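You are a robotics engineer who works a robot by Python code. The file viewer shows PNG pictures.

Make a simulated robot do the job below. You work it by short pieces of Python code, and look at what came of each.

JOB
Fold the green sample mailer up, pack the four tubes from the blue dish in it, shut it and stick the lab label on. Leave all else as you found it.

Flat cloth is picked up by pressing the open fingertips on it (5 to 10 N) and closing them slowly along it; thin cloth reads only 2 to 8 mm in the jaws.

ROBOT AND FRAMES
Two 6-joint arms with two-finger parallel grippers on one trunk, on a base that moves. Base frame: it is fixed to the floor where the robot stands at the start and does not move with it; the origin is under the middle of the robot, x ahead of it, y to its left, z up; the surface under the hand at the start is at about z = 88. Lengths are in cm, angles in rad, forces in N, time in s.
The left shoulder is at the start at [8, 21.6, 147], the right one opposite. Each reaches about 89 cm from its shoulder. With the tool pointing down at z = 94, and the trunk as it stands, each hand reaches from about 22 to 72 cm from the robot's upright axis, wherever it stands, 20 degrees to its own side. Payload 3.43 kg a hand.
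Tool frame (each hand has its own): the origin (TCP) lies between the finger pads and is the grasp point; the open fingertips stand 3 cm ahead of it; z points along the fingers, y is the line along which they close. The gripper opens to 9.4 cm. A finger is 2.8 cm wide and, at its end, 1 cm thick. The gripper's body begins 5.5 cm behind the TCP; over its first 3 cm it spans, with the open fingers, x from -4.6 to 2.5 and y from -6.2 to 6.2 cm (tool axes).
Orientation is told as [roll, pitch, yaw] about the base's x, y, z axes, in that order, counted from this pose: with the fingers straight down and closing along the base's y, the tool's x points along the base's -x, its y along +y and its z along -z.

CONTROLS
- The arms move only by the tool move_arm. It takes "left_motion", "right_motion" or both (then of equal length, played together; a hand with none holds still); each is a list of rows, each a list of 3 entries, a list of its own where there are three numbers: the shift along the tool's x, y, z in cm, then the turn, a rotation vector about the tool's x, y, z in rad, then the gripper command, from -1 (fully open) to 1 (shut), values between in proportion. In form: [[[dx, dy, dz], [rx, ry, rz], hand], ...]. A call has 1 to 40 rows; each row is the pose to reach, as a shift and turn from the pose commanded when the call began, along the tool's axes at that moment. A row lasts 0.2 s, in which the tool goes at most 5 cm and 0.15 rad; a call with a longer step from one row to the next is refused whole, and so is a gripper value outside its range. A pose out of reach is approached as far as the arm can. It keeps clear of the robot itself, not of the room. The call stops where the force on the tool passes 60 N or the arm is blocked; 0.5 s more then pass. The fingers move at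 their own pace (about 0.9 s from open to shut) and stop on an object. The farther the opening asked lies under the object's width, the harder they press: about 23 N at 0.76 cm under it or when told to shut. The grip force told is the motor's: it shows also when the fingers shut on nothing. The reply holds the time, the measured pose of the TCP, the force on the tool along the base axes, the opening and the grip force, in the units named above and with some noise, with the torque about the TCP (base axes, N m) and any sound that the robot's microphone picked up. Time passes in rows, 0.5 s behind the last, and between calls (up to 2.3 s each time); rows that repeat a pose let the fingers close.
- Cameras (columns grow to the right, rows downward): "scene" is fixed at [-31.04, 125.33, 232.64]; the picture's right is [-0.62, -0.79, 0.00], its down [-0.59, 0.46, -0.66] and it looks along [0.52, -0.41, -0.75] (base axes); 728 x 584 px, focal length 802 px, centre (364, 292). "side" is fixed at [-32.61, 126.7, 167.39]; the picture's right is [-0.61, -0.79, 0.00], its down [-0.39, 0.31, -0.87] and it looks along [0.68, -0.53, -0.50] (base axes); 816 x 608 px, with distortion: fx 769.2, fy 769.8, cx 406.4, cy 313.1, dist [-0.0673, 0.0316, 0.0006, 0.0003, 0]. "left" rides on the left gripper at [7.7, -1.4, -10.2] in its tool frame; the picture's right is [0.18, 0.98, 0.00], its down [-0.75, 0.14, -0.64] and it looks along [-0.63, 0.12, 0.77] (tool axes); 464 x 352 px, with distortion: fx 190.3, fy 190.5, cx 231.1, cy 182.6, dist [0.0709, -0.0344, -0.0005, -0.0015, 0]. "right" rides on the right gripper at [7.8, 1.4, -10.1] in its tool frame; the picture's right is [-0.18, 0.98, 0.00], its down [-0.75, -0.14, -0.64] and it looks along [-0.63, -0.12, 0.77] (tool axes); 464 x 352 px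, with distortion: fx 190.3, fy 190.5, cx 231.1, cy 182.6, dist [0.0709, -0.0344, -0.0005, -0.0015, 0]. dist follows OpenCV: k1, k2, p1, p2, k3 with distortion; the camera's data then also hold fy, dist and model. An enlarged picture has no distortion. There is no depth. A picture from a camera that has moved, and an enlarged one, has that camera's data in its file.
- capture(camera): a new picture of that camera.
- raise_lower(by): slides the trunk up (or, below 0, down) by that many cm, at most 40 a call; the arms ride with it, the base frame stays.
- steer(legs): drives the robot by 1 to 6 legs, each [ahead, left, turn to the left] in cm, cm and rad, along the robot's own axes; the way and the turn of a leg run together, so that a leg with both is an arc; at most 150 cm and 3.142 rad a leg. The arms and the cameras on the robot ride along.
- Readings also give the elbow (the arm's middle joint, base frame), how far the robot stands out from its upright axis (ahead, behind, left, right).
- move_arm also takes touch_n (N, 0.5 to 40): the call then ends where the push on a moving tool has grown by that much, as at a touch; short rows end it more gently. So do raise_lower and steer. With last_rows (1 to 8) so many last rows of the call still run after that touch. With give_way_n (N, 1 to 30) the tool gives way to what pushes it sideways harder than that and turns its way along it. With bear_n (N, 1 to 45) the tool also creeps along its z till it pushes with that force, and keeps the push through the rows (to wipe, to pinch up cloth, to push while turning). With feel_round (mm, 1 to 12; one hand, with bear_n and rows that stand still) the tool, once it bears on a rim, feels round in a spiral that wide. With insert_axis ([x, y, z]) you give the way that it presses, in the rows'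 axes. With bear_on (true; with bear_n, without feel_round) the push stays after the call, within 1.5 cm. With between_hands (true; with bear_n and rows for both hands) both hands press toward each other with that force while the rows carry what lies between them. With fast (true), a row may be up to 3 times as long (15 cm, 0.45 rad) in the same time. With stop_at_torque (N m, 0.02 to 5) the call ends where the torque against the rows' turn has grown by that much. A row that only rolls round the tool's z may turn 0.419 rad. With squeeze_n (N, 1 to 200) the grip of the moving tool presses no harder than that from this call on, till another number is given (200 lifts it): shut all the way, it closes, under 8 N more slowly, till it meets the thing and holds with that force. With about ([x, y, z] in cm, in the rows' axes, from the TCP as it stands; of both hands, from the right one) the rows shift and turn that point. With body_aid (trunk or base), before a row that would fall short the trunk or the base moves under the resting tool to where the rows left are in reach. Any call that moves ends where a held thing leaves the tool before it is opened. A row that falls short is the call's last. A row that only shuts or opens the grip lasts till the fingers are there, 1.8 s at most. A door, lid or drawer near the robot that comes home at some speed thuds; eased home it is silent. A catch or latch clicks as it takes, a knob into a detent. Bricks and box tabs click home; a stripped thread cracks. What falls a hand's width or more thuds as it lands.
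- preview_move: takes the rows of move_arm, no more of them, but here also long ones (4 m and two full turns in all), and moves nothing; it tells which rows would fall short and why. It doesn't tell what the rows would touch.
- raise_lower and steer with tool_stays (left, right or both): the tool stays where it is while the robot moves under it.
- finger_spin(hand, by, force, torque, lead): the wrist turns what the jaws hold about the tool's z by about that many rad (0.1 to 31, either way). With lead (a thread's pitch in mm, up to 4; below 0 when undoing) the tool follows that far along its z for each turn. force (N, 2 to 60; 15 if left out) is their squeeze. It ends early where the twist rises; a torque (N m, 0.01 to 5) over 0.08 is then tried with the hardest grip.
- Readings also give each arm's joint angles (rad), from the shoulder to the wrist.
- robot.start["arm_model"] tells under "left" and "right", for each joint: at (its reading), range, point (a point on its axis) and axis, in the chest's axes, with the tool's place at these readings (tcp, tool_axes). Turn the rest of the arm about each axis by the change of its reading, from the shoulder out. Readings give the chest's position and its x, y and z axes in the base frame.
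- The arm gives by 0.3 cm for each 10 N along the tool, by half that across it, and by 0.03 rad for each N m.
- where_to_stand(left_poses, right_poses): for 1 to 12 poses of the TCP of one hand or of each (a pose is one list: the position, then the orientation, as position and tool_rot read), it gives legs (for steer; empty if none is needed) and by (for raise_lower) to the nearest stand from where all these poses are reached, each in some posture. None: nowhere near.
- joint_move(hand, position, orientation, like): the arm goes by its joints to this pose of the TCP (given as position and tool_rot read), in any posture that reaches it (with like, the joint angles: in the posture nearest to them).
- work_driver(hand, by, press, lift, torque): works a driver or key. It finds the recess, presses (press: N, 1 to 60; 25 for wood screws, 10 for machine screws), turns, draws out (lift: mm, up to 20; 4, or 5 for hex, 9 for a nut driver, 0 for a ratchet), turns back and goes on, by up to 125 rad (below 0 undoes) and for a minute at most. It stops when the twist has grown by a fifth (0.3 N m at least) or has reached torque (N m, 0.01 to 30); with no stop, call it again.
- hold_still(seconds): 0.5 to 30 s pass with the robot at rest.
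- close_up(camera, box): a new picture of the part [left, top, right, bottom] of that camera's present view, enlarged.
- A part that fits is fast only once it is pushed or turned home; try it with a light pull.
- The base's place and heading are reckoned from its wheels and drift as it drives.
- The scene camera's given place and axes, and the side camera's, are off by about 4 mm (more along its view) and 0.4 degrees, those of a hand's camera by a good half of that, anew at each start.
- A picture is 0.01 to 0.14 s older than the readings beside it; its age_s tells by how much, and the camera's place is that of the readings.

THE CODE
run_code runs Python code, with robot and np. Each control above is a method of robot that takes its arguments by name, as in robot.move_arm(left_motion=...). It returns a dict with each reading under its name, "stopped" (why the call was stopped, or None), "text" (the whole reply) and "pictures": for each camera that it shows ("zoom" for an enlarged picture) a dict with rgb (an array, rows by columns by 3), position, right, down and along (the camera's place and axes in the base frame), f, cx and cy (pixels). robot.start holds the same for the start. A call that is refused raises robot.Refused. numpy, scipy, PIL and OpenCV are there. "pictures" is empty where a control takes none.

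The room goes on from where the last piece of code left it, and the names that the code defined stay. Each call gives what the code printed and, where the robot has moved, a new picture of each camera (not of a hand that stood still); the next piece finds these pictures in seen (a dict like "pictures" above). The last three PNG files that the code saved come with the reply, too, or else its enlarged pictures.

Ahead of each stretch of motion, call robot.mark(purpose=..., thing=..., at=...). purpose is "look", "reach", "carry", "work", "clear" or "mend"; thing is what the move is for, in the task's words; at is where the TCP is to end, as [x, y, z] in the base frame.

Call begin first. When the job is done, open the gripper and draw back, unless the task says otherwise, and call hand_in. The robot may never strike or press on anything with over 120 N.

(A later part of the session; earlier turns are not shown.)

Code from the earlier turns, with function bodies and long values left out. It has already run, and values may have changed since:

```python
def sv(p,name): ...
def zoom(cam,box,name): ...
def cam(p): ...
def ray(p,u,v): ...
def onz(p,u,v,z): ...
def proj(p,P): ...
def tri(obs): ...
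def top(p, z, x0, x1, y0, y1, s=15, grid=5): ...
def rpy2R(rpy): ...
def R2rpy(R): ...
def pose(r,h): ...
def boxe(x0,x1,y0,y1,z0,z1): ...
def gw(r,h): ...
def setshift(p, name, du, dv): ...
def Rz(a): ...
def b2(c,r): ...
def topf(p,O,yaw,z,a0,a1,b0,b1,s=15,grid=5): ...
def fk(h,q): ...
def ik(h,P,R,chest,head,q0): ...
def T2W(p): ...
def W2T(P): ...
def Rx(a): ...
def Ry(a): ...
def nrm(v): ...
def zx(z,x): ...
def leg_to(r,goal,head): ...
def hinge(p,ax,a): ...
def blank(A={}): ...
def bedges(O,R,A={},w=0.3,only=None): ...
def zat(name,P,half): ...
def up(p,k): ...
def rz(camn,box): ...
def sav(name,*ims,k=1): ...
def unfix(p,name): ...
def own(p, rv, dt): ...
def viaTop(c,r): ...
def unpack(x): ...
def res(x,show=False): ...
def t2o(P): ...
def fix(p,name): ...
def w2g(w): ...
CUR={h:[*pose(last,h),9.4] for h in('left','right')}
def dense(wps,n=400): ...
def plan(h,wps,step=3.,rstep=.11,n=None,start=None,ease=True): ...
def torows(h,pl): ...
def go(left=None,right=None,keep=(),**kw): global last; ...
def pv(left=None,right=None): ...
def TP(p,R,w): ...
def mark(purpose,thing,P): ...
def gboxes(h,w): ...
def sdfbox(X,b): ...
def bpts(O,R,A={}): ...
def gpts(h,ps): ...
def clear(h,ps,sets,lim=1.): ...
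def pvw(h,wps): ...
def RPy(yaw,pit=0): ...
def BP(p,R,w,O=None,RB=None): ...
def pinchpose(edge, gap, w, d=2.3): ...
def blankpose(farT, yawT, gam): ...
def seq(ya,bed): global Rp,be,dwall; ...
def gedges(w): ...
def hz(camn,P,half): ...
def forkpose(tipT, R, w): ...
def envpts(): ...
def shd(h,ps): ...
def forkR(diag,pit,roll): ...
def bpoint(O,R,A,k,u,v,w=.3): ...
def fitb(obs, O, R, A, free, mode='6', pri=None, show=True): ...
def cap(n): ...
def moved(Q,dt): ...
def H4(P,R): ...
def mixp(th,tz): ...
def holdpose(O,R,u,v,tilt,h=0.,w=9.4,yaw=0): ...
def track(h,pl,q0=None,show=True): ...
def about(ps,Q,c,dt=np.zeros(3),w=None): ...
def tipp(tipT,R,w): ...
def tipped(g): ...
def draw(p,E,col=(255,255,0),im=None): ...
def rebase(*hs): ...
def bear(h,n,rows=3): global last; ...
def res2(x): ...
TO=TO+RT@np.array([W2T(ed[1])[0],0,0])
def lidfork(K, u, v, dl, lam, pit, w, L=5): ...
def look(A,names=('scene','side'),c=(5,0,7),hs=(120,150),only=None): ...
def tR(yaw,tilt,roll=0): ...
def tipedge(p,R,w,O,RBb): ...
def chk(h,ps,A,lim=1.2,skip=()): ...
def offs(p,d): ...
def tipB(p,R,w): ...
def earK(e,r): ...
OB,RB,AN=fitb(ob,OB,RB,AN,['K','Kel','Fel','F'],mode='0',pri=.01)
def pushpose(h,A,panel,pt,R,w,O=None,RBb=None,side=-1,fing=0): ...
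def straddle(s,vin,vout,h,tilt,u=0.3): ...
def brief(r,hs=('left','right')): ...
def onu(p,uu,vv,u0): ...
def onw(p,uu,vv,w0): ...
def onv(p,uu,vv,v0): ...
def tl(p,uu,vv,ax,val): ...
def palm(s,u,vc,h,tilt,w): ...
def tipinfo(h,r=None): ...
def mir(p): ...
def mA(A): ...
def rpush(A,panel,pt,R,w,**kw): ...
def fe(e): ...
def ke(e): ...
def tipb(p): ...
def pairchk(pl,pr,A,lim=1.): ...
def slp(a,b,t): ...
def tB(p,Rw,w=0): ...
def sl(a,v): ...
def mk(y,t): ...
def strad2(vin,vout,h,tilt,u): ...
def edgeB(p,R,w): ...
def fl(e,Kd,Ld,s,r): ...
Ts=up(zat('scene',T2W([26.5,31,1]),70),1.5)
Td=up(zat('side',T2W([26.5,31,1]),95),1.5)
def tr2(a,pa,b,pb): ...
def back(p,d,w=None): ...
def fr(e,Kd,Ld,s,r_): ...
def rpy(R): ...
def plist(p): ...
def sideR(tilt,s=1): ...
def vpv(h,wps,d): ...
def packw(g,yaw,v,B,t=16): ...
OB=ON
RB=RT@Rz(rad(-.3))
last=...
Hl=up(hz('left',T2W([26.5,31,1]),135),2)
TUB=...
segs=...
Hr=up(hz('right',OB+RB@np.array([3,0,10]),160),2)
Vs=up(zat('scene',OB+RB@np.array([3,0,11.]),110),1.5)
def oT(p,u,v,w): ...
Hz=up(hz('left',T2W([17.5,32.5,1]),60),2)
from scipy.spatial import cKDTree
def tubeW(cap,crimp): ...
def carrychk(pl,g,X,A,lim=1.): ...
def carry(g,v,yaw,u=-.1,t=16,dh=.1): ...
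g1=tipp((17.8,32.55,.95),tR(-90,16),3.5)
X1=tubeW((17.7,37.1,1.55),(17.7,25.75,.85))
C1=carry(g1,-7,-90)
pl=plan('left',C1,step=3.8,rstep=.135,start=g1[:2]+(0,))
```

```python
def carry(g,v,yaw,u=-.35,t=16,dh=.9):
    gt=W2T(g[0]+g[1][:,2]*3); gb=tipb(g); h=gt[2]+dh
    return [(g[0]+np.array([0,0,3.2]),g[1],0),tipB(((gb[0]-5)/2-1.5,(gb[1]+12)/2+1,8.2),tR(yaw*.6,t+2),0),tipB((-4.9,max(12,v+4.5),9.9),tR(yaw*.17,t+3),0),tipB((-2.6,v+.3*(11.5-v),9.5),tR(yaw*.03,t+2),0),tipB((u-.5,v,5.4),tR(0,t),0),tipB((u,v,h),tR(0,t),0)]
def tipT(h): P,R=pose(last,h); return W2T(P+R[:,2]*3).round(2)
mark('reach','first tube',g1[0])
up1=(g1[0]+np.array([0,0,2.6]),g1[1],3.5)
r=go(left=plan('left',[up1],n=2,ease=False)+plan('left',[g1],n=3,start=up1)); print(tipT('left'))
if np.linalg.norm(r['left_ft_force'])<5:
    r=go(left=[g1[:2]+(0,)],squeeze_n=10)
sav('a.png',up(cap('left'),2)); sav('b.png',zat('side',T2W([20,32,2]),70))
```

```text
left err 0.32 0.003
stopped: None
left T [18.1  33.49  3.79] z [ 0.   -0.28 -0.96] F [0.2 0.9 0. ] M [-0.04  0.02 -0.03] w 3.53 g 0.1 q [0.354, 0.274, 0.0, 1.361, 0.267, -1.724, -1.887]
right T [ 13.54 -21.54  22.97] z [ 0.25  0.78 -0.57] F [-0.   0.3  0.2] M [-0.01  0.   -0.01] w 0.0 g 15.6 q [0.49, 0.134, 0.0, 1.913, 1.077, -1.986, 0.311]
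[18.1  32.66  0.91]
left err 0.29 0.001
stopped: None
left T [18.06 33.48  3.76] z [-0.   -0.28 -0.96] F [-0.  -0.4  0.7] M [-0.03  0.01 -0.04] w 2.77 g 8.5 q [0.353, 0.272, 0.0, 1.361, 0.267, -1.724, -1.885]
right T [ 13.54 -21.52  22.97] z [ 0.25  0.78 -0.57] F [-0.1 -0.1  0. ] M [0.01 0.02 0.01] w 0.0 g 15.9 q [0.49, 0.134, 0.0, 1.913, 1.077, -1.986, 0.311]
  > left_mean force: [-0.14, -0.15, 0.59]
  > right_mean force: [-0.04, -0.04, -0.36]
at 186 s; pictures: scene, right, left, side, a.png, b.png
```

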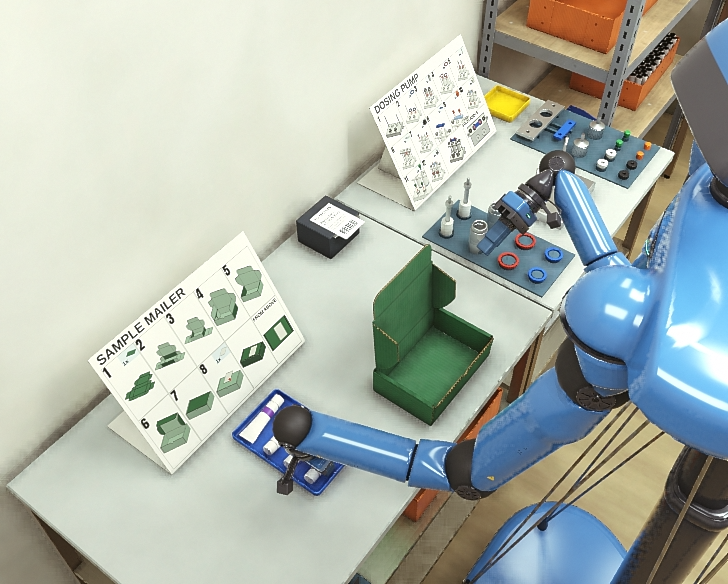

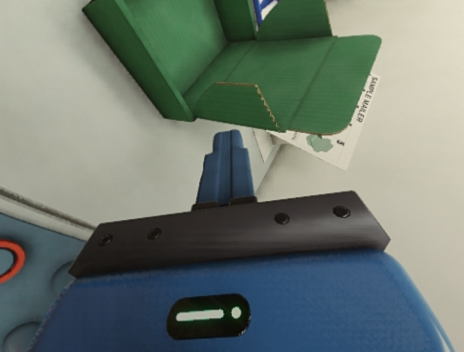

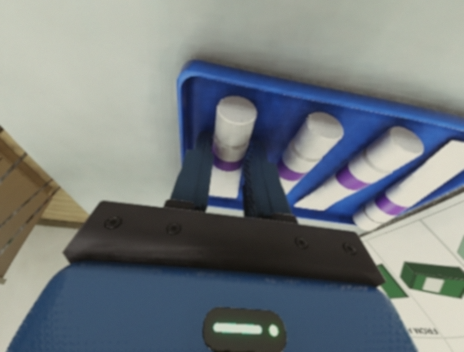

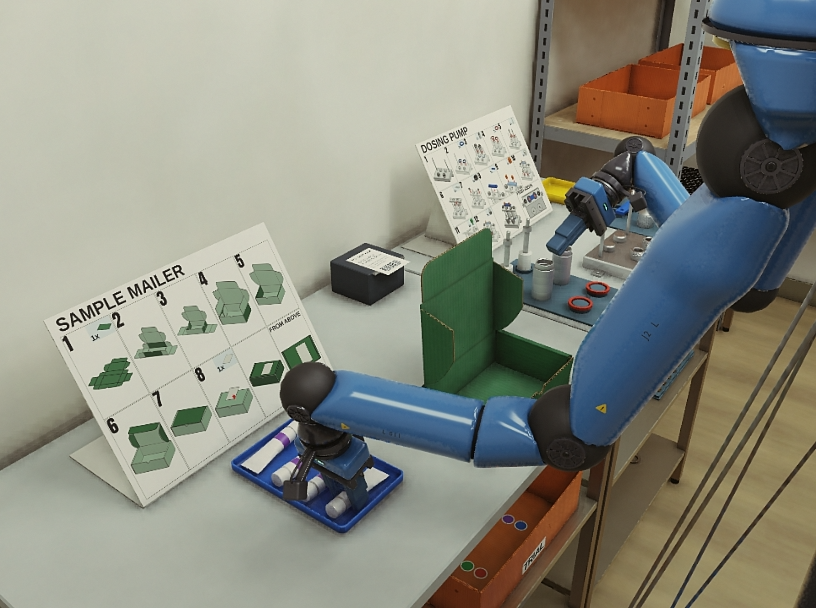

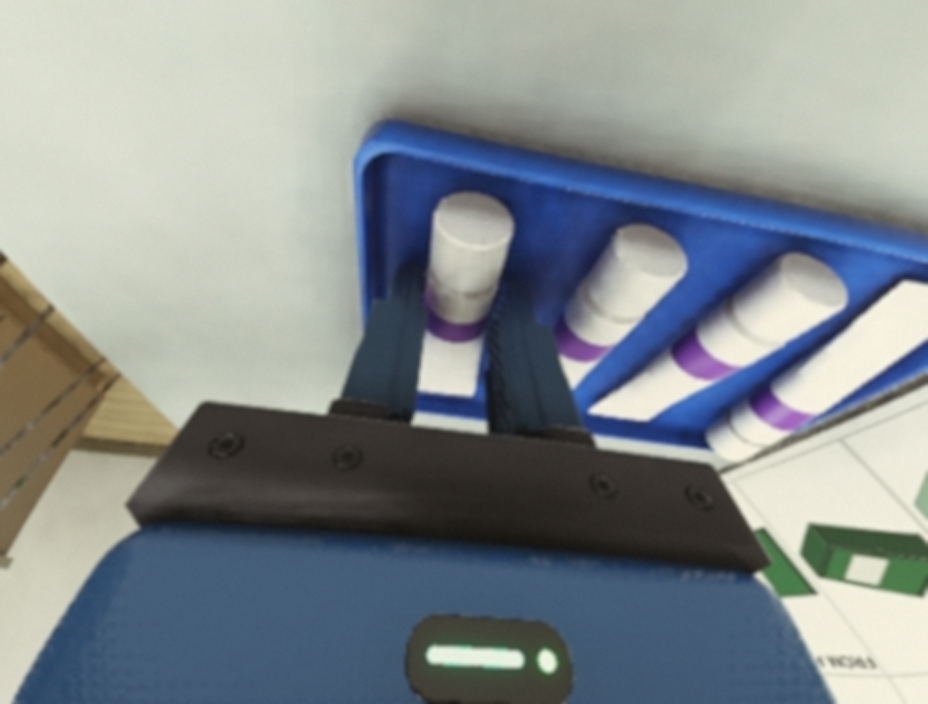

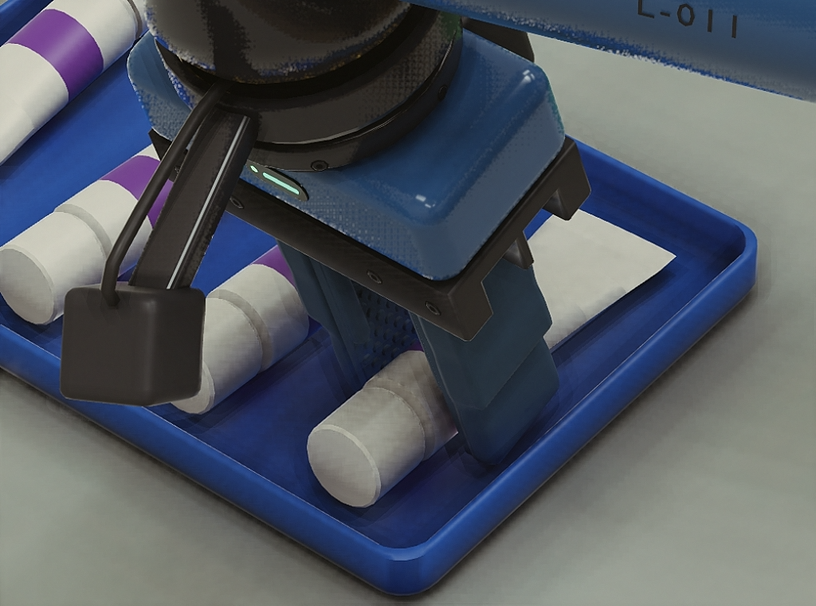

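```python
rebase('left'); gm=tuple(CUR['left'])
C1=carry(gm,-7,-90); pl=plan('left',C1,step=3.8,rstep=.135)
def cc(pl,g,X,A,lim=.9):
    Y=(X-g[0])@g[1]; S=bpts(OB,RB,A); tr={k:cKDTree(v) for k,v in S.items()}; out=[]
    for i,q in enumerate(pl):
        Z=Y@q[1].T+q[0]; out+=[f'{i}:tube/{k}:{d:.1f}' for k,t in tr.items() if (d:=t.query(Z)[0].min()-.15)<lim]+[f'{i}:'+c for c in chk('left',q,A,lim,skip=('env',))]
    return out
bad=cc(pl,gm,X1,AN); print(bad); t=robot.preview_move(left_motion=torows('left',pl))['text']; print(t)
if t.startswith('every') and not any('Dl' in b or 'Ol' in b or 'Sl' in b for b in bad):
    mark('carry','first tube',C1[-1][0]-[0,0,.9])
    r=go(left=pl); rebase('left'); print(tipb(CUR['left']))
p=up(cap('left'),2); sav('a.png',draw(p,bedges(OB,RB,AN,w=.15),(255,0,0)))
sav('b.png',up(hz('left',OB+RB@np.array([-1,10.9,.4]),70),2))
```

```text
['18:tube/base:0.6', '18:tube/K:0.8']
every row is in reach
left err 0.22 0.007
stopped: None
left T [11.7  -7.19  4.72] z [ 0.28  0.   -0.96] F [-0.1  0.  -0.5] M [-0.03  0.02 -0.01] w 2.77 g 8.6 q [-0.784, 0.227, 0.0, 1.456, -0.202, -1.485, 0.791]
right T [ 13.54 -21.49  22.98] z [ 0.25  0.78 -0.57] F [-0.2 -0.3  0. ] M [0.   0.01 0.  ] w 0.0 g 15.5 q [0.49, 0.134, 0.0, 1.913, 1.077, -1.986, 0.311]
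[-0.4 -7.2  1.8]
at 190 s; pictures: scene, left, side, a.png, b.png
```

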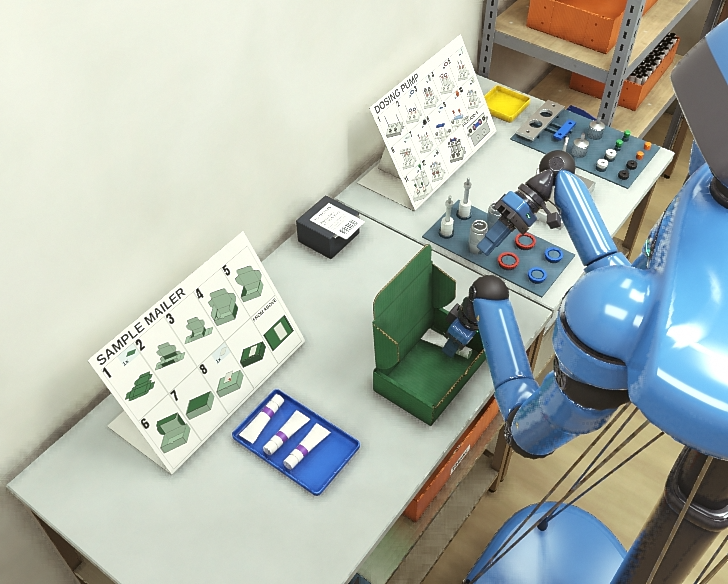

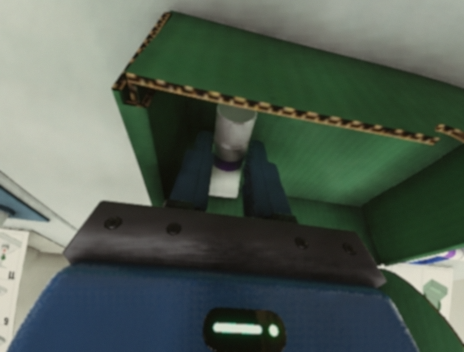

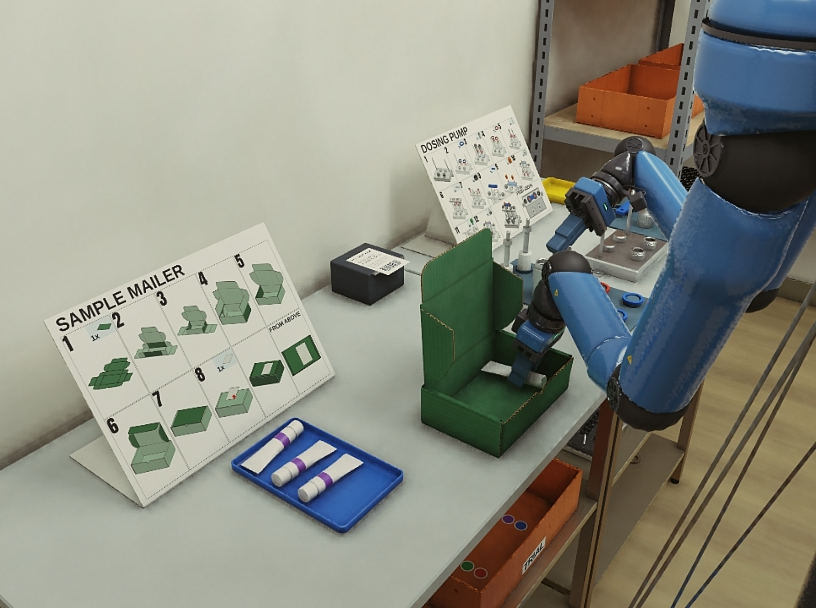

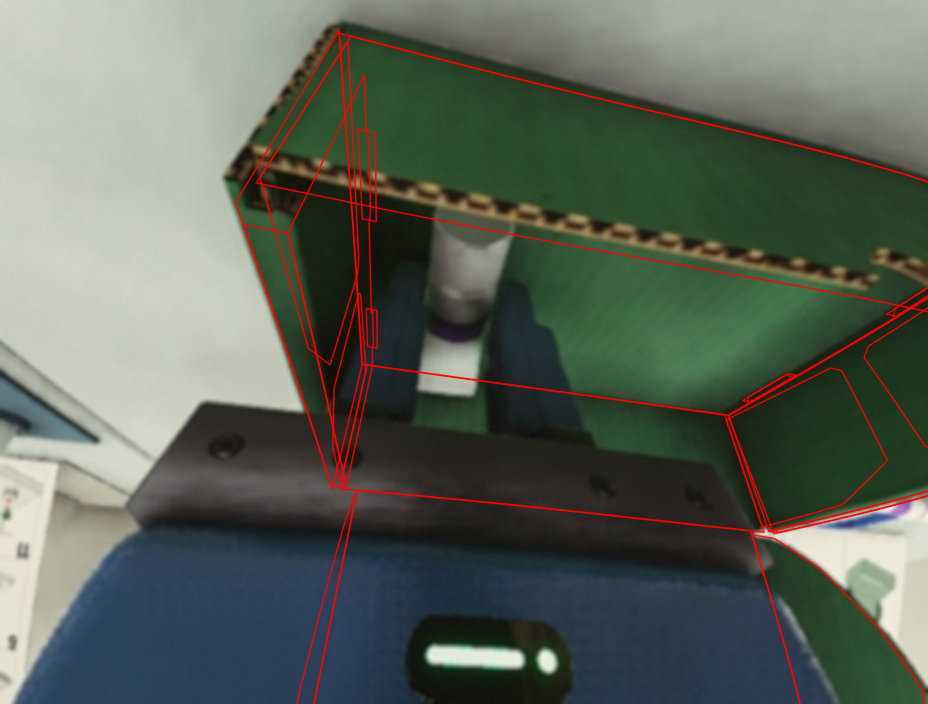

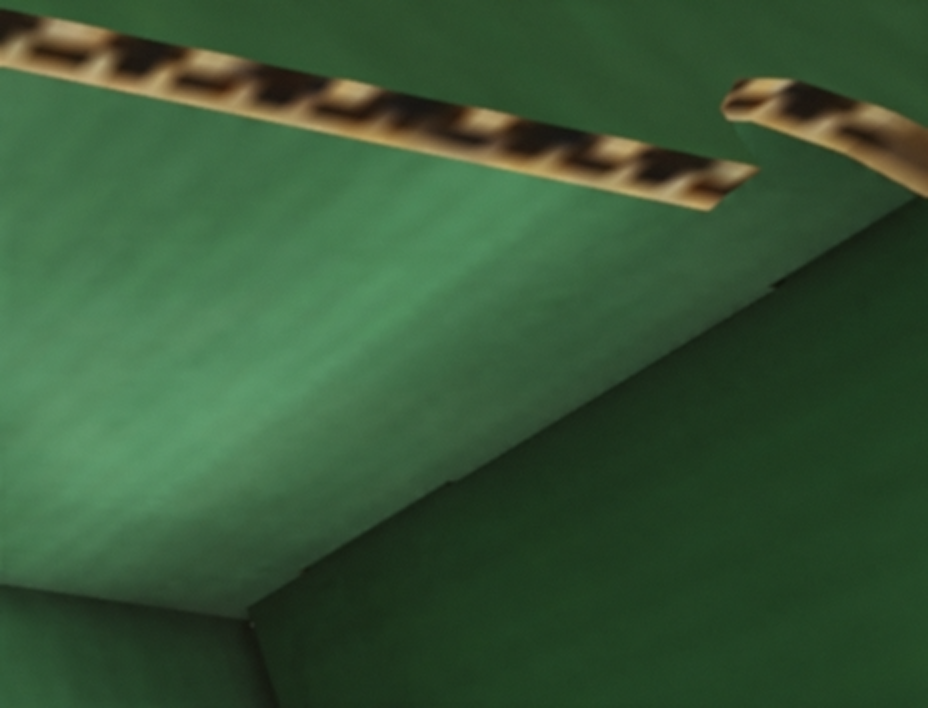

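```python
OB=OB+RB@np.array([-.2,0,0])
def setdown(name):
    q=tuple(CUR['left']); q1=(q[0]-np.array([0,0,1.15]),q[1],0)
    r=go(left=plan('left',[q1],n=3,ease=False),touch_n=2.5); rebase('left'); print('down',tipb(CUR['left']))
    return r
def fetch(g,t=16,w=3.9):
    q=tuple(CUR['left'][:2])+(3.6,); b=tipb(q); gb=tipb(g); yaw=np.degrees(np.arctan2(*(RB.T@g[1][:,2])[[1,0]]))
    W=[tipB((b[0]-.6,b[1],5.2),tR(0,t),3.6),tipB((-2.4,b[1]+.3*(11.5-b[1]),9.2),tR(yaw*.04,t+2),3.6),tipB((-2.6,max(12,b[1]+4.5),9.8),tR(yaw*.22,t+3),w),tipB(((gb[0]-2.6)/2-.5,(gb[1]+12)/2+1,8.4),tR(yaw*.65,t+2),w),(g[0]+np.array([0,0,2.9]),g[1],g[2])]
    return q,plan('left',W,step=4.,rstep=.14,start=q)
r=setdown('first tube')
g2=tipp((23.15,32.6,.95),tR(-90,16),3.9); q,pl=fetch(g2)
bad=[f'{i}:'+c for i,x in enumerate(pl) for c in chk('left',x,AN,.7,skip=('env',))]; t=robot.preview_move(left_motion=torows('left',pl))['text']; print(bad,t)
mark('clear','first tube',q[0]); r=go(left=[q])
if t.startswith('every') and not bad:
    mark('reach','second tube',g2[0]); r=go(left=pl); rebase('left'); print(tipT('left'))
Hl=up(hz('left',T2W([27,32,1]),120),2); sav('a.png',draw(Hl,segs,(255,0,0)))
```

```text
left err 0.17 0.002
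stopped: None
left T [11.71 -7.12  3.73] z [ 0.28  0.   -0.96] F [-0.6 -0.8  0.6] M [0.   0.   0.01] w 2.77 g 8.4 q [-0.784, 0.223, 0.0, 1.426, -0.202, -1.452, 0.798]
right T [ 13.55 -21.53  22.97] z [ 0.25  0.78 -0.57] F [ 0.4 -0.1 -1.1] M [0.04 0.04 0.01] w 0.0 g 16.5 q [0.49, 0.134, 0.0, 1.913, 1.077, -1.986, 0.311]
down [-0.2 -7.1  0.8]
['0:Fer/finM:0.7', '0:Sr/finM:0.3', '0:Ir/finM:0.3'] every row is in reach
left err 0.03 0.002
stopped: None
left T [11.72 -7.09  3.73] z [ 0.28  0.   -0.96] F [-0.3  0.1  0.1] M [ 0.01 -0.01  0.01] w 3.85 g 0.1 q [-0.782, 0.223, 0.0, 1.426, -0.201, -1.452, 0.796]
right T [ 13.54 -21.52  22.97] z [ 0.25  0.78 -0.57] F [ 0.5  0.7 -1.2] M [ 0.   -0.03 -0.04] w 0.0 g 15.5 q [0.49, 0.134, 0.0, 1.913, 1.077, -1.986, 0.311]
  > left_mean force: [-0.25, 0.13, 0.81]
  > right_mean force: [-0.06, -0.35, 0.19]
at 193 s; pictures: scene, left, side, a.png
```

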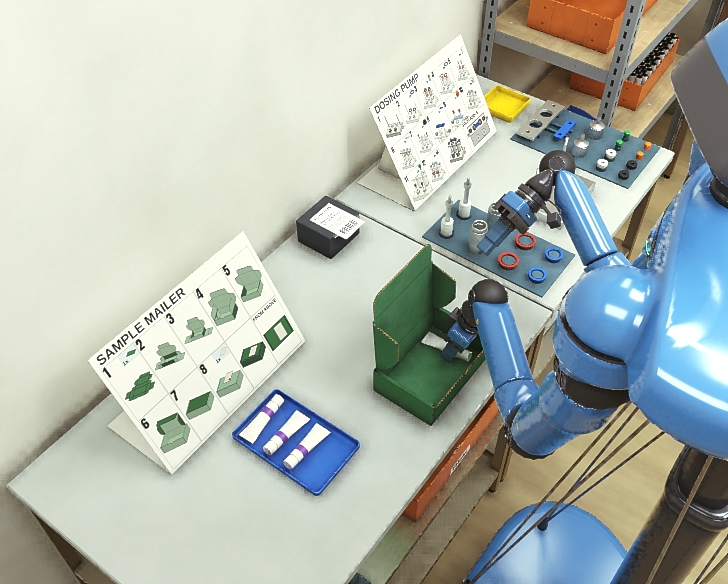

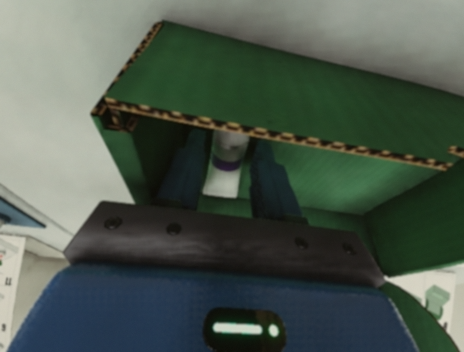

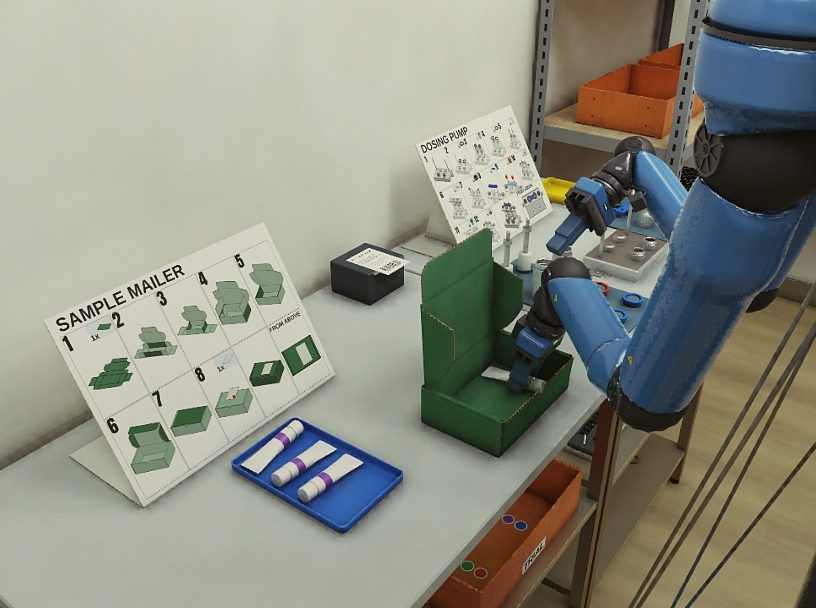

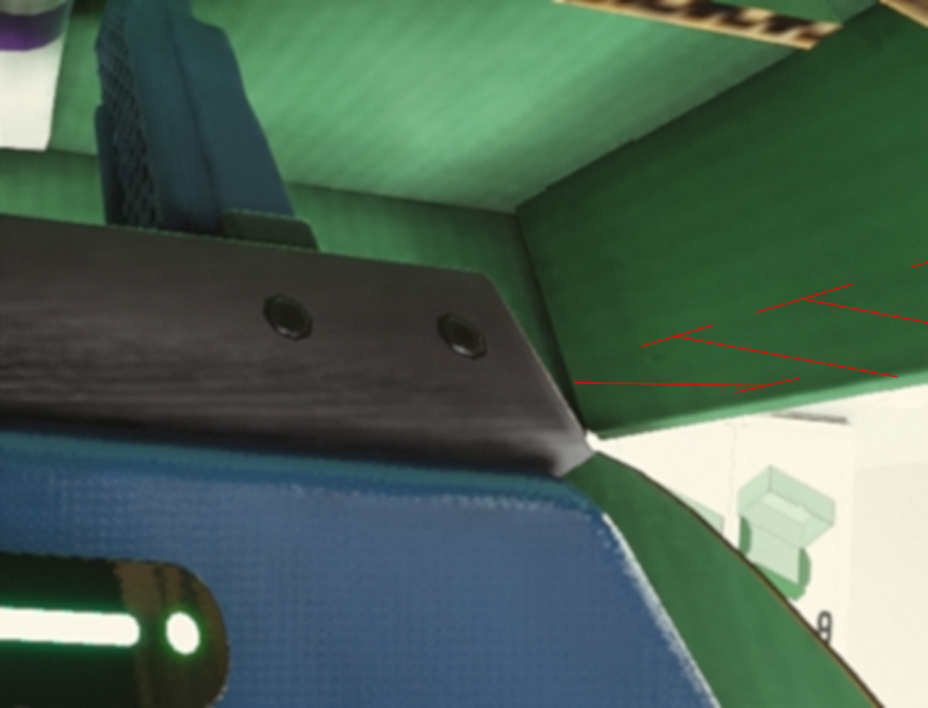

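```python
pl[0]=offs(pl[0],(0,.2,0))
mark('reach','second tube',g2[0]); r=go(left=pl); rebase('left'); print(tipT('left'))
Hl=up(hz('left',T2W([27,32,1]),120),2); sav('a.png',draw(Hl,segs,(255,0,0)))
Vs=up(zat('scene',OB+RB@np.array([3,0,5.]),80),1.5); sav('c.png',draw(Vs,bedges(OB,RB,AN,w=.15),(255,0,0)))
```

```text
left err 0.35 0.007
stopped: None
left T [22.99 33.51  6.44] z [-0.   -0.28 -0.96] F [ 0.2 -0.2 -0.6] M [-0.02 -0.01  0.02] w 3.95 g 0.1 q [0.321, 0.419, 0.0, 1.227, 0.272, -1.728, -1.847]
right T [ 13.56 -21.5   22.96] z [ 0.25  0.78 -0.57] F [0.7 0.7 0.5] M [ 0.02 -0.02  0.01] w 0.0 g 15.5 q [0.49, 0.134, 0.0, 1.913, 1.077, -1.986, 0.311]
[22.99 32.67  3.56]
at 197 s; pictures: scene, left, side, a.png, c.png
```

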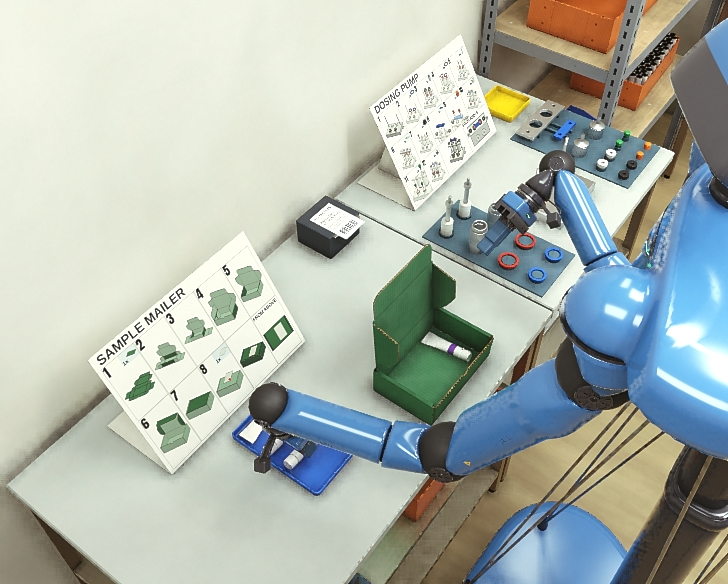

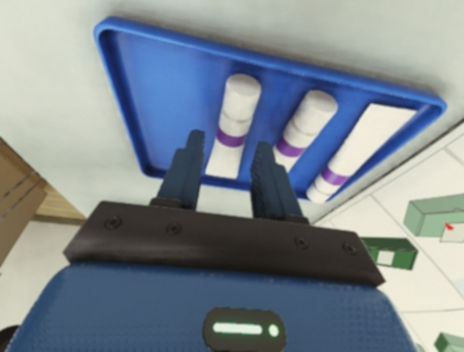

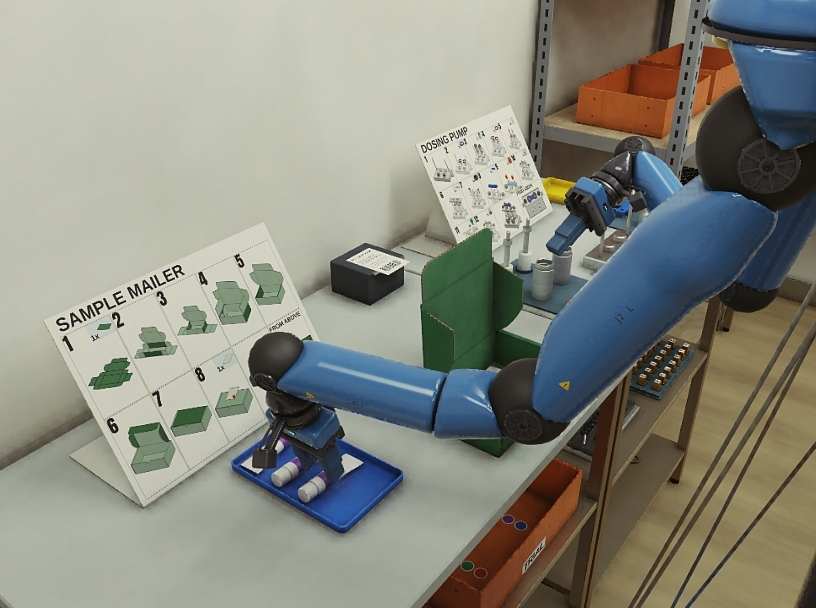

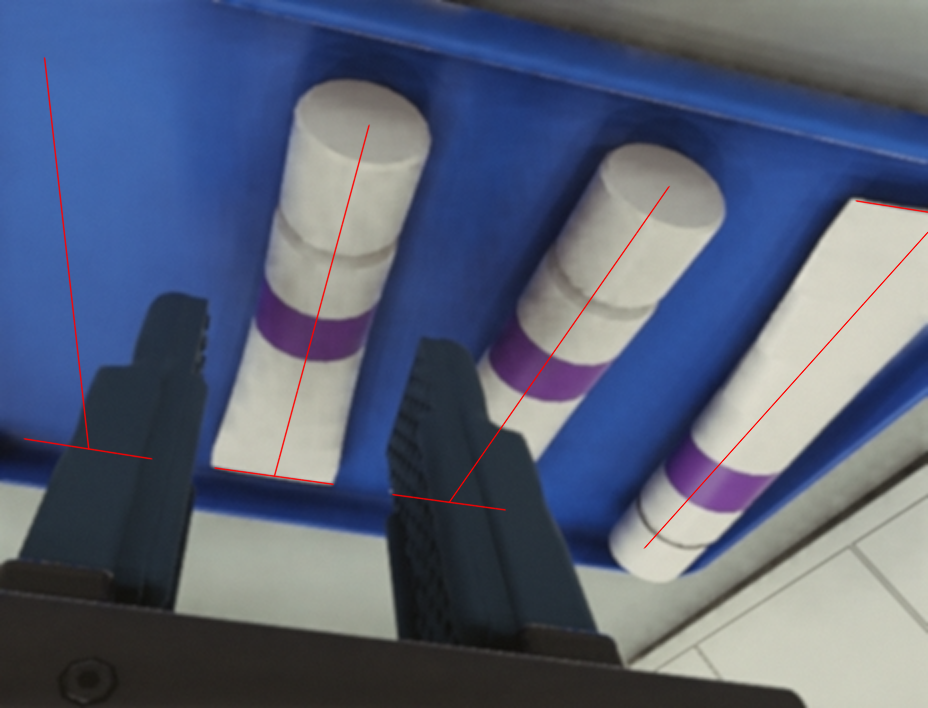

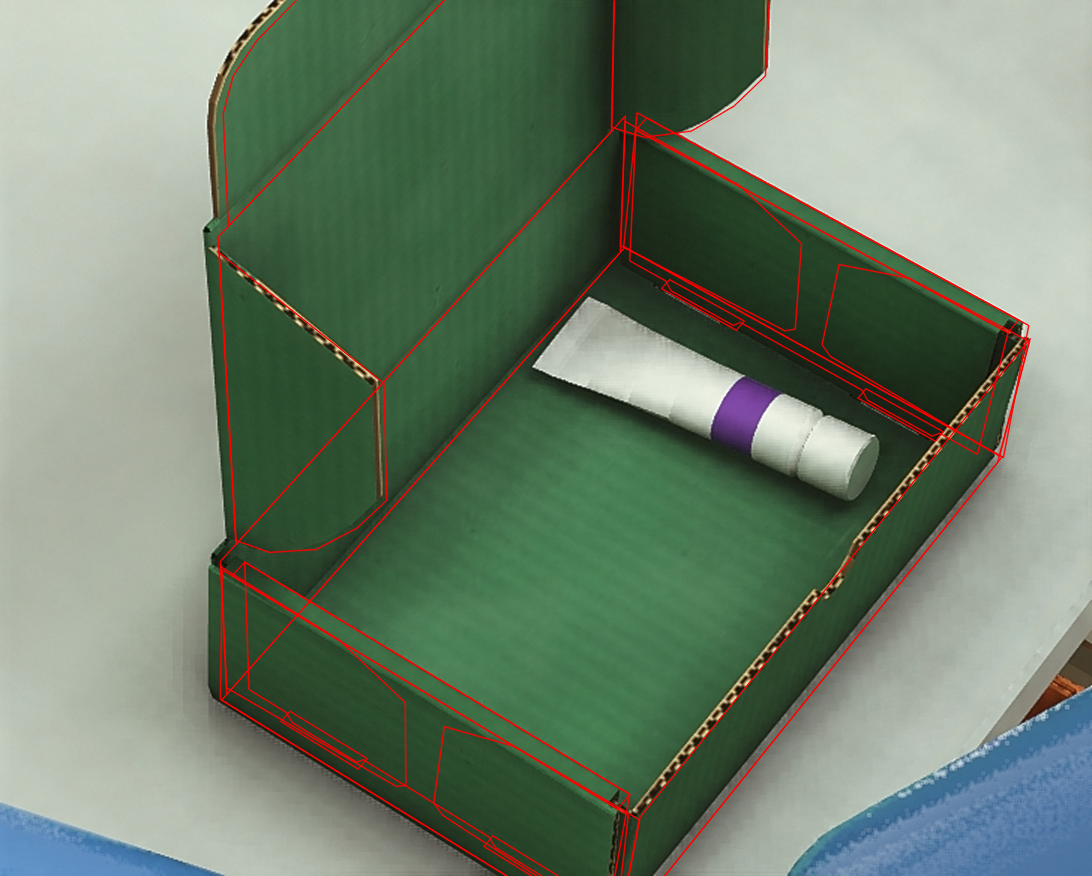

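```python
def pick(g,name):
    mark('reach',name,g[0]); r=go(left=plan('left',[g],n=3)); print(tipT('left'))
    if np.linalg.norm(r['left_ft_force'])>5: return False
    r=go(left=[tuple(CUR['left'][:2])+(0,)],squeeze_n=10); rebase('left')
    return 2.3<r['left_width']<3.1
def place(X,v,yaw,name,u=-.25):
    gm=tuple(CUR['left']); C=carry(gm,v,yaw,u=u,dh=0.); pl=plan('left',C,step=3.8,rstep=.135)
    bad=cc(pl,gm,X,AN,.8); t=robot.preview_move(left_motion=torows('left',pl))['text']; print(bad,t)
    if not t.startswith('every') or any(b.split(':')[1].startswith(('tube/Dl','tube/Ol','tube/Sl','tube/F','Dl','F/')) for b in bad): return False
    mark('carry',name,C[-1][0]); r=go(left=pl); rebase('left'); print('placed',tipb(CUR['left']))
    return r['stopped'] is None and 2.3<r['left_width']<3.1 and np.linalg.norm(r['left_ft_force'])<8
def nextt(g,old,new):
    q,pl=fetch(g); q=q[:2]+(3.4,)
    bad=[f'{i}:'+c for i,x in enumerate(pl) for c in chk('left',x,AN,.7,skip=('env',))]; t=robot.preview_move(left_motion=torows('left',pl))['text']; print(bad,t)
    if bad or not t.startswith('every'): return False
    mark('clear',old,q[0]); go(left=[q]); mark('reach',new,g[0]); go(left=pl); rebase('left'); print(tipT('left')); return True
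X2=tubeW((23.15,37.1,1.55),(23.15,25.75,.85)); g3=tipp((28.55,32.6,.95),tR(-90,16),3.9)
ok=pick(g2,'second tube') and place(X2,-2.3,-90,'second tube') and nextt(g3,'second tube','third tube'); print(ok)
Hl=up(hz('left',T2W([31,32,1]),120),2); sav('a.png',draw(Hl,segs,(255,0,0)))
Vs=up(zat('scene',OB+RB@np.array([3,0,5.]),80),1.5); sav('c.png',Vs)
```

```text
left err 0.26 0.007
stopped: None
left T [23.41 33.45  3.84] z [-0.   -0.27 -0.96] F [-0.2  0.3 -0.3] M [ 0.06 -0.02  0.  ] w 3.95 g 0.1 q [0.314, 0.435, 0.0, 1.121, 0.26, -1.637, -1.866]
right T [ 13.56 -21.52  22.96] z [ 0.25  0.78 -0.57] F [ 1.3 -0.1 -0.1] M [0.   0.01 0.02] w 0.0 g 15.9 q [0.49, 0.134, 0.0, 1.913, 1.077, -1.986, 0.311]
[23.41 32.64  0.95]
left err 0.36 0.007
stopped: None
left T [23.49 33.54  3.82] z [-0.   -0.27 -0.96] F [-0.5 -0.1  0.1] M [-0.   -0.01  0.01] w 2.77 g 9.3 q [0.316, 0.436, 0.0, 1.117, 0.26, -1.635, -1.868]
right T [ 13.54 -21.52  22.97] z [ 0.25  0.78 -0.57] F [0.8 0.8 0. ] M [-0.04 -0.02  0.01] w 0.0 g 15.8 q [0.49, 0.134, 0.0, 1.913, 1.077, -1.986, 0.311]
  > left_mean force: [0.1, -0.11, 0.54]
  > right_mean force: [-0.26, 0.04, 0.13]
['16:tube/K:0.7', '17:tube/base:-0.1', '17:tube/K:0.6', '17:base/tipM:0.3', '17:table:0.5'] every row is in reach
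left err 0.27 0.003
stopped: None
left T [11.61 -2.53  3.88] z [ 0.28 -0.   -0.96] F [-0.3  0.6  0.8] M [-0.01 -0.01  0.  ] w 2.77 g 9.1 q [-0.702, 0.133, 0.0, 1.553, -0.18, -1.473, 0.707]
right T [ 13.54 -21.53  22.97] z [ 0.25  0.78 -0.57] F [-0.2 -0.7  0. ] M [-0.   -0.04  0.02] w 0.0 g 16.3 q [0.49, 0.134, 0.0, 1.913, 1.077, -1.986, 0.311]
placed [-0.3 -2.5  1. ]
[] every row is in reach
left err 0.15 0.0
stopped: None
left T [11.69 -2.6   3.99] z [ 0.28 -0.   -0.96] F [-0.5 -0.8 -0.1] M [-0.02  0.02  0.01] w 3.35 g 0.0 q [-0.702, 0.134, 0.0, 1.557, -0.18, -1.477, 0.707]
right T [ 13.55 -21.53  22.97] z [ 0.25  0.78 -0.57] F [-0.4 -0.8  0.9] M [-0.    0.03  0.03] w 0.0 g 16.3 q [0.49, 0.134, 0.0, 1.913, 1.077, -1.986, 0.311]
  > left_mean force: [-0.2, 0.18, -0.03]
  > right_mean force: [-0.22, 0.16, 0.1]
left err 0.15 0.006
stopped: None
left T [28.6  33.57  6.75] z [-0.01 -0.28 -0.96] F [-0.9  0.6  0.2] M [0.04 0.04 0.02] w 3.85 g 0.1 q [0.29, 0.611, 0.0, 0.918, 0.271, -1.609, -1.848]
right T [ 13.55 -21.51  22.96] z [ 0.25  0.78 -0.57] F [-0.2  0.2 -0.4] M [ 0.02 -0.03  0.01] w 0.0 g 16.3 q [0.49, 0.134, 0.0, 1.913, 1.077, -1.986, 0.311]
[28.59 32.73  3.87]
True
at 208 s; pictures: scene, left, side, a.png, c.png
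```

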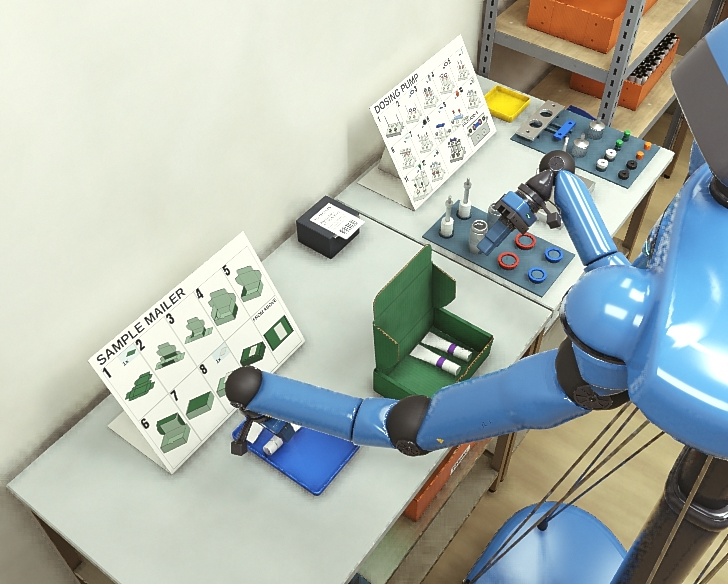

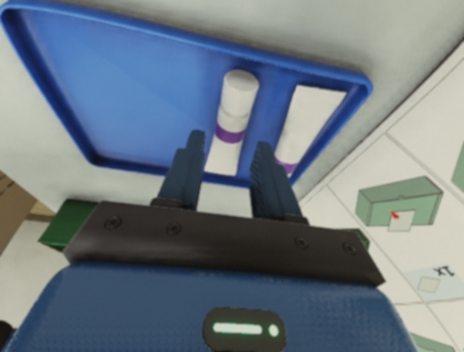

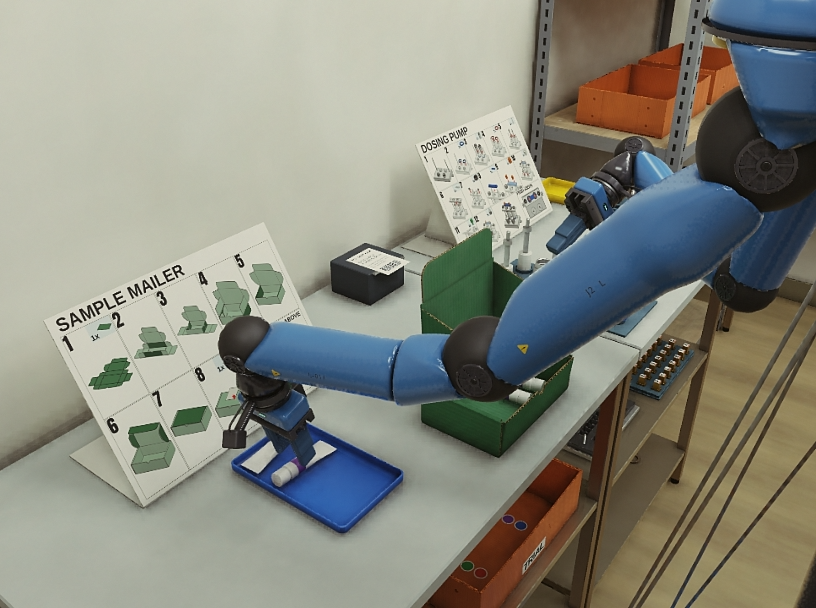

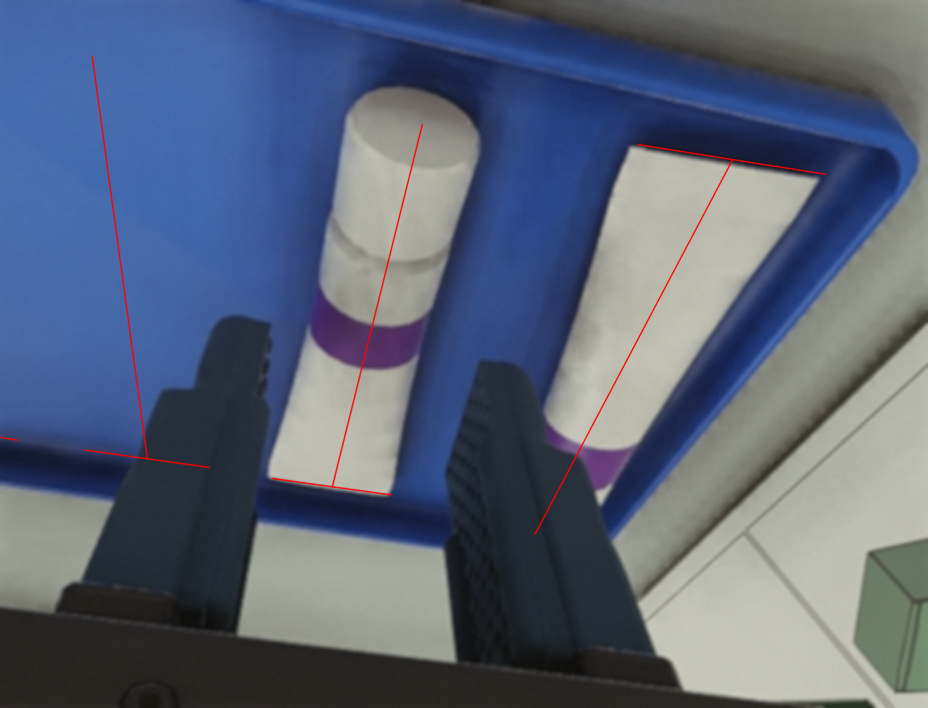

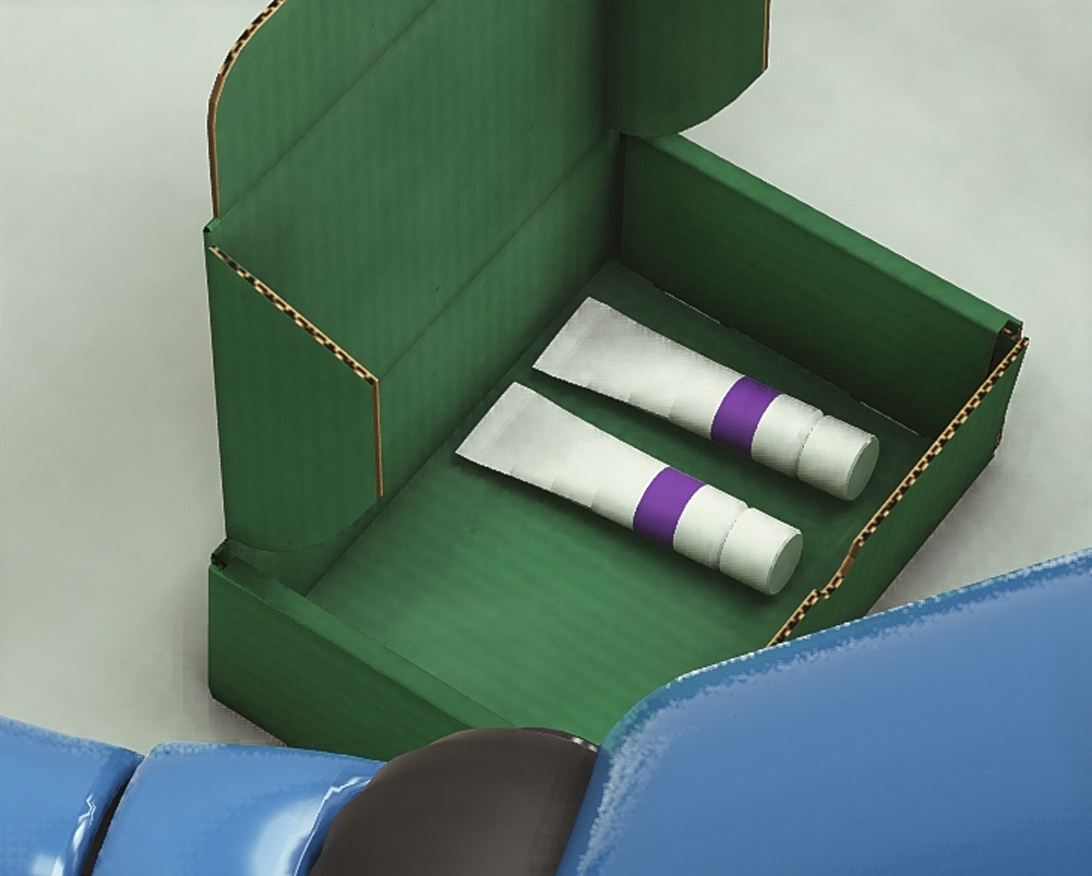

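```python
print('rim outer',[oT(Hl,*px,1.7) for px in [(905,200),(760,368),(622,528)]])
print('crimp',[oT(Hl,*px,.9) for px in [(630,147),(822,178)]],'sides',[oT(Hl,*px,1.45) for px in [(545,415),(636,448)]])
X3=tubeW((28.55,37.1,1.55),(28.55,25.75,.85)); g3=tipp((28.35,32.6,.95),tR(-90,16),3.9)
ok=pick(g3,'third tube') and place(X3,2.45,-90,'third tube'); print(ok)
Ts2=up(zat('scene',T2W([33,31,1]),45),1.2); Td2=up(zat('side',T2W([33,31,1]),60),1.2); sav('a.png',Ts2); sav('b.png',Td2)
```

```text
rim outer [array([37.19, 37.68,  1.7 ]), array([37.14, 33.53,  1.7 ]), array([37.06, 26.97,  1.7 ])]
crimp [array([32.43, 37.17,  0.9 ]), array([36.07, 37.36,  0.9 ])] sides [array([33.27, 30.75,  1.45]), array([35.97, 30.12,  1.45])]
left err 0.13 0.005
stopped: None
left T [28.42 33.35  3.75] z [ 0.   -0.27 -0.96] F [ 0.  -0.2  0. ] M [-0.01 -0.02  0.03] w 3.85 g 0.2 q [0.286, 0.623, 0.0, 0.805, 0.269, -1.503, -1.874]
right T [ 13.56 -21.51  22.96] z [ 0.25  0.78 -0.57] F [-0.2 -0.4 -0.4] M [-0.01 -0.03  0.  ] w 0.0 g 16.3 q [0.49, 0.134, 0.0, 1.913, 1.077, -1.986, 0.311]
[28.43 32.53  0.86]
left err 0.1 0.005
stopped: None
left T [28.44 33.38  3.85] z [ 0.   -0.27 -0.96] F [-0.5  0.2  0.4] M [ 0.02  0.01 -0.02] w 2.79 g 9.1 q [0.288, 0.621, 0.0, 0.806, 0.269, -1.504, -1.874]
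right T [ 13.54 -21.52  22.97] z [ 0.25  0.78 -0.57] F [0.5 0.5 0.3] M [ 0.03 -0.05  0.02] w 0.0 g 16.3 q [0.49, 0.134, 0.0, 1.913, 1.077, -1.986, 0.311]
  > left_mean force: [-0.09, -0.07, 0.27]
  > right_mean force: [0.07, 0.08, -0.02]
['16:tube/base:0.1', '16:tube/K:0.8', '16:base/tipP:0.3', '16:table:0.6'] every row is in reach
left err 0.17 0.005
stopped: None
left T [11.8   2.34  3.74] z [ 0.28 -0.   -0.96] F [ 0.7 -1.   2.5] M [-0.01 -0.02  0.01] w 2.78 g 8.4 q [-0.599, 0.051, 0.0, 1.646, -0.159, -1.463, 0.6]
right T [ 13.53 -21.52  22.97] z [ 0.25  0.78 -0.57] F [-0.1  0.9 -0.5] M [ 0.   -0.02  0.01] w 0.0 g 15.6 q [0.49, 0.134, 0.0, 1.913, 1.077, -1.986, 0.311]
placed [-0.2  2.3  0.9]
True
at 214 s; pictures: scene, left, side, a.png, b.png
```

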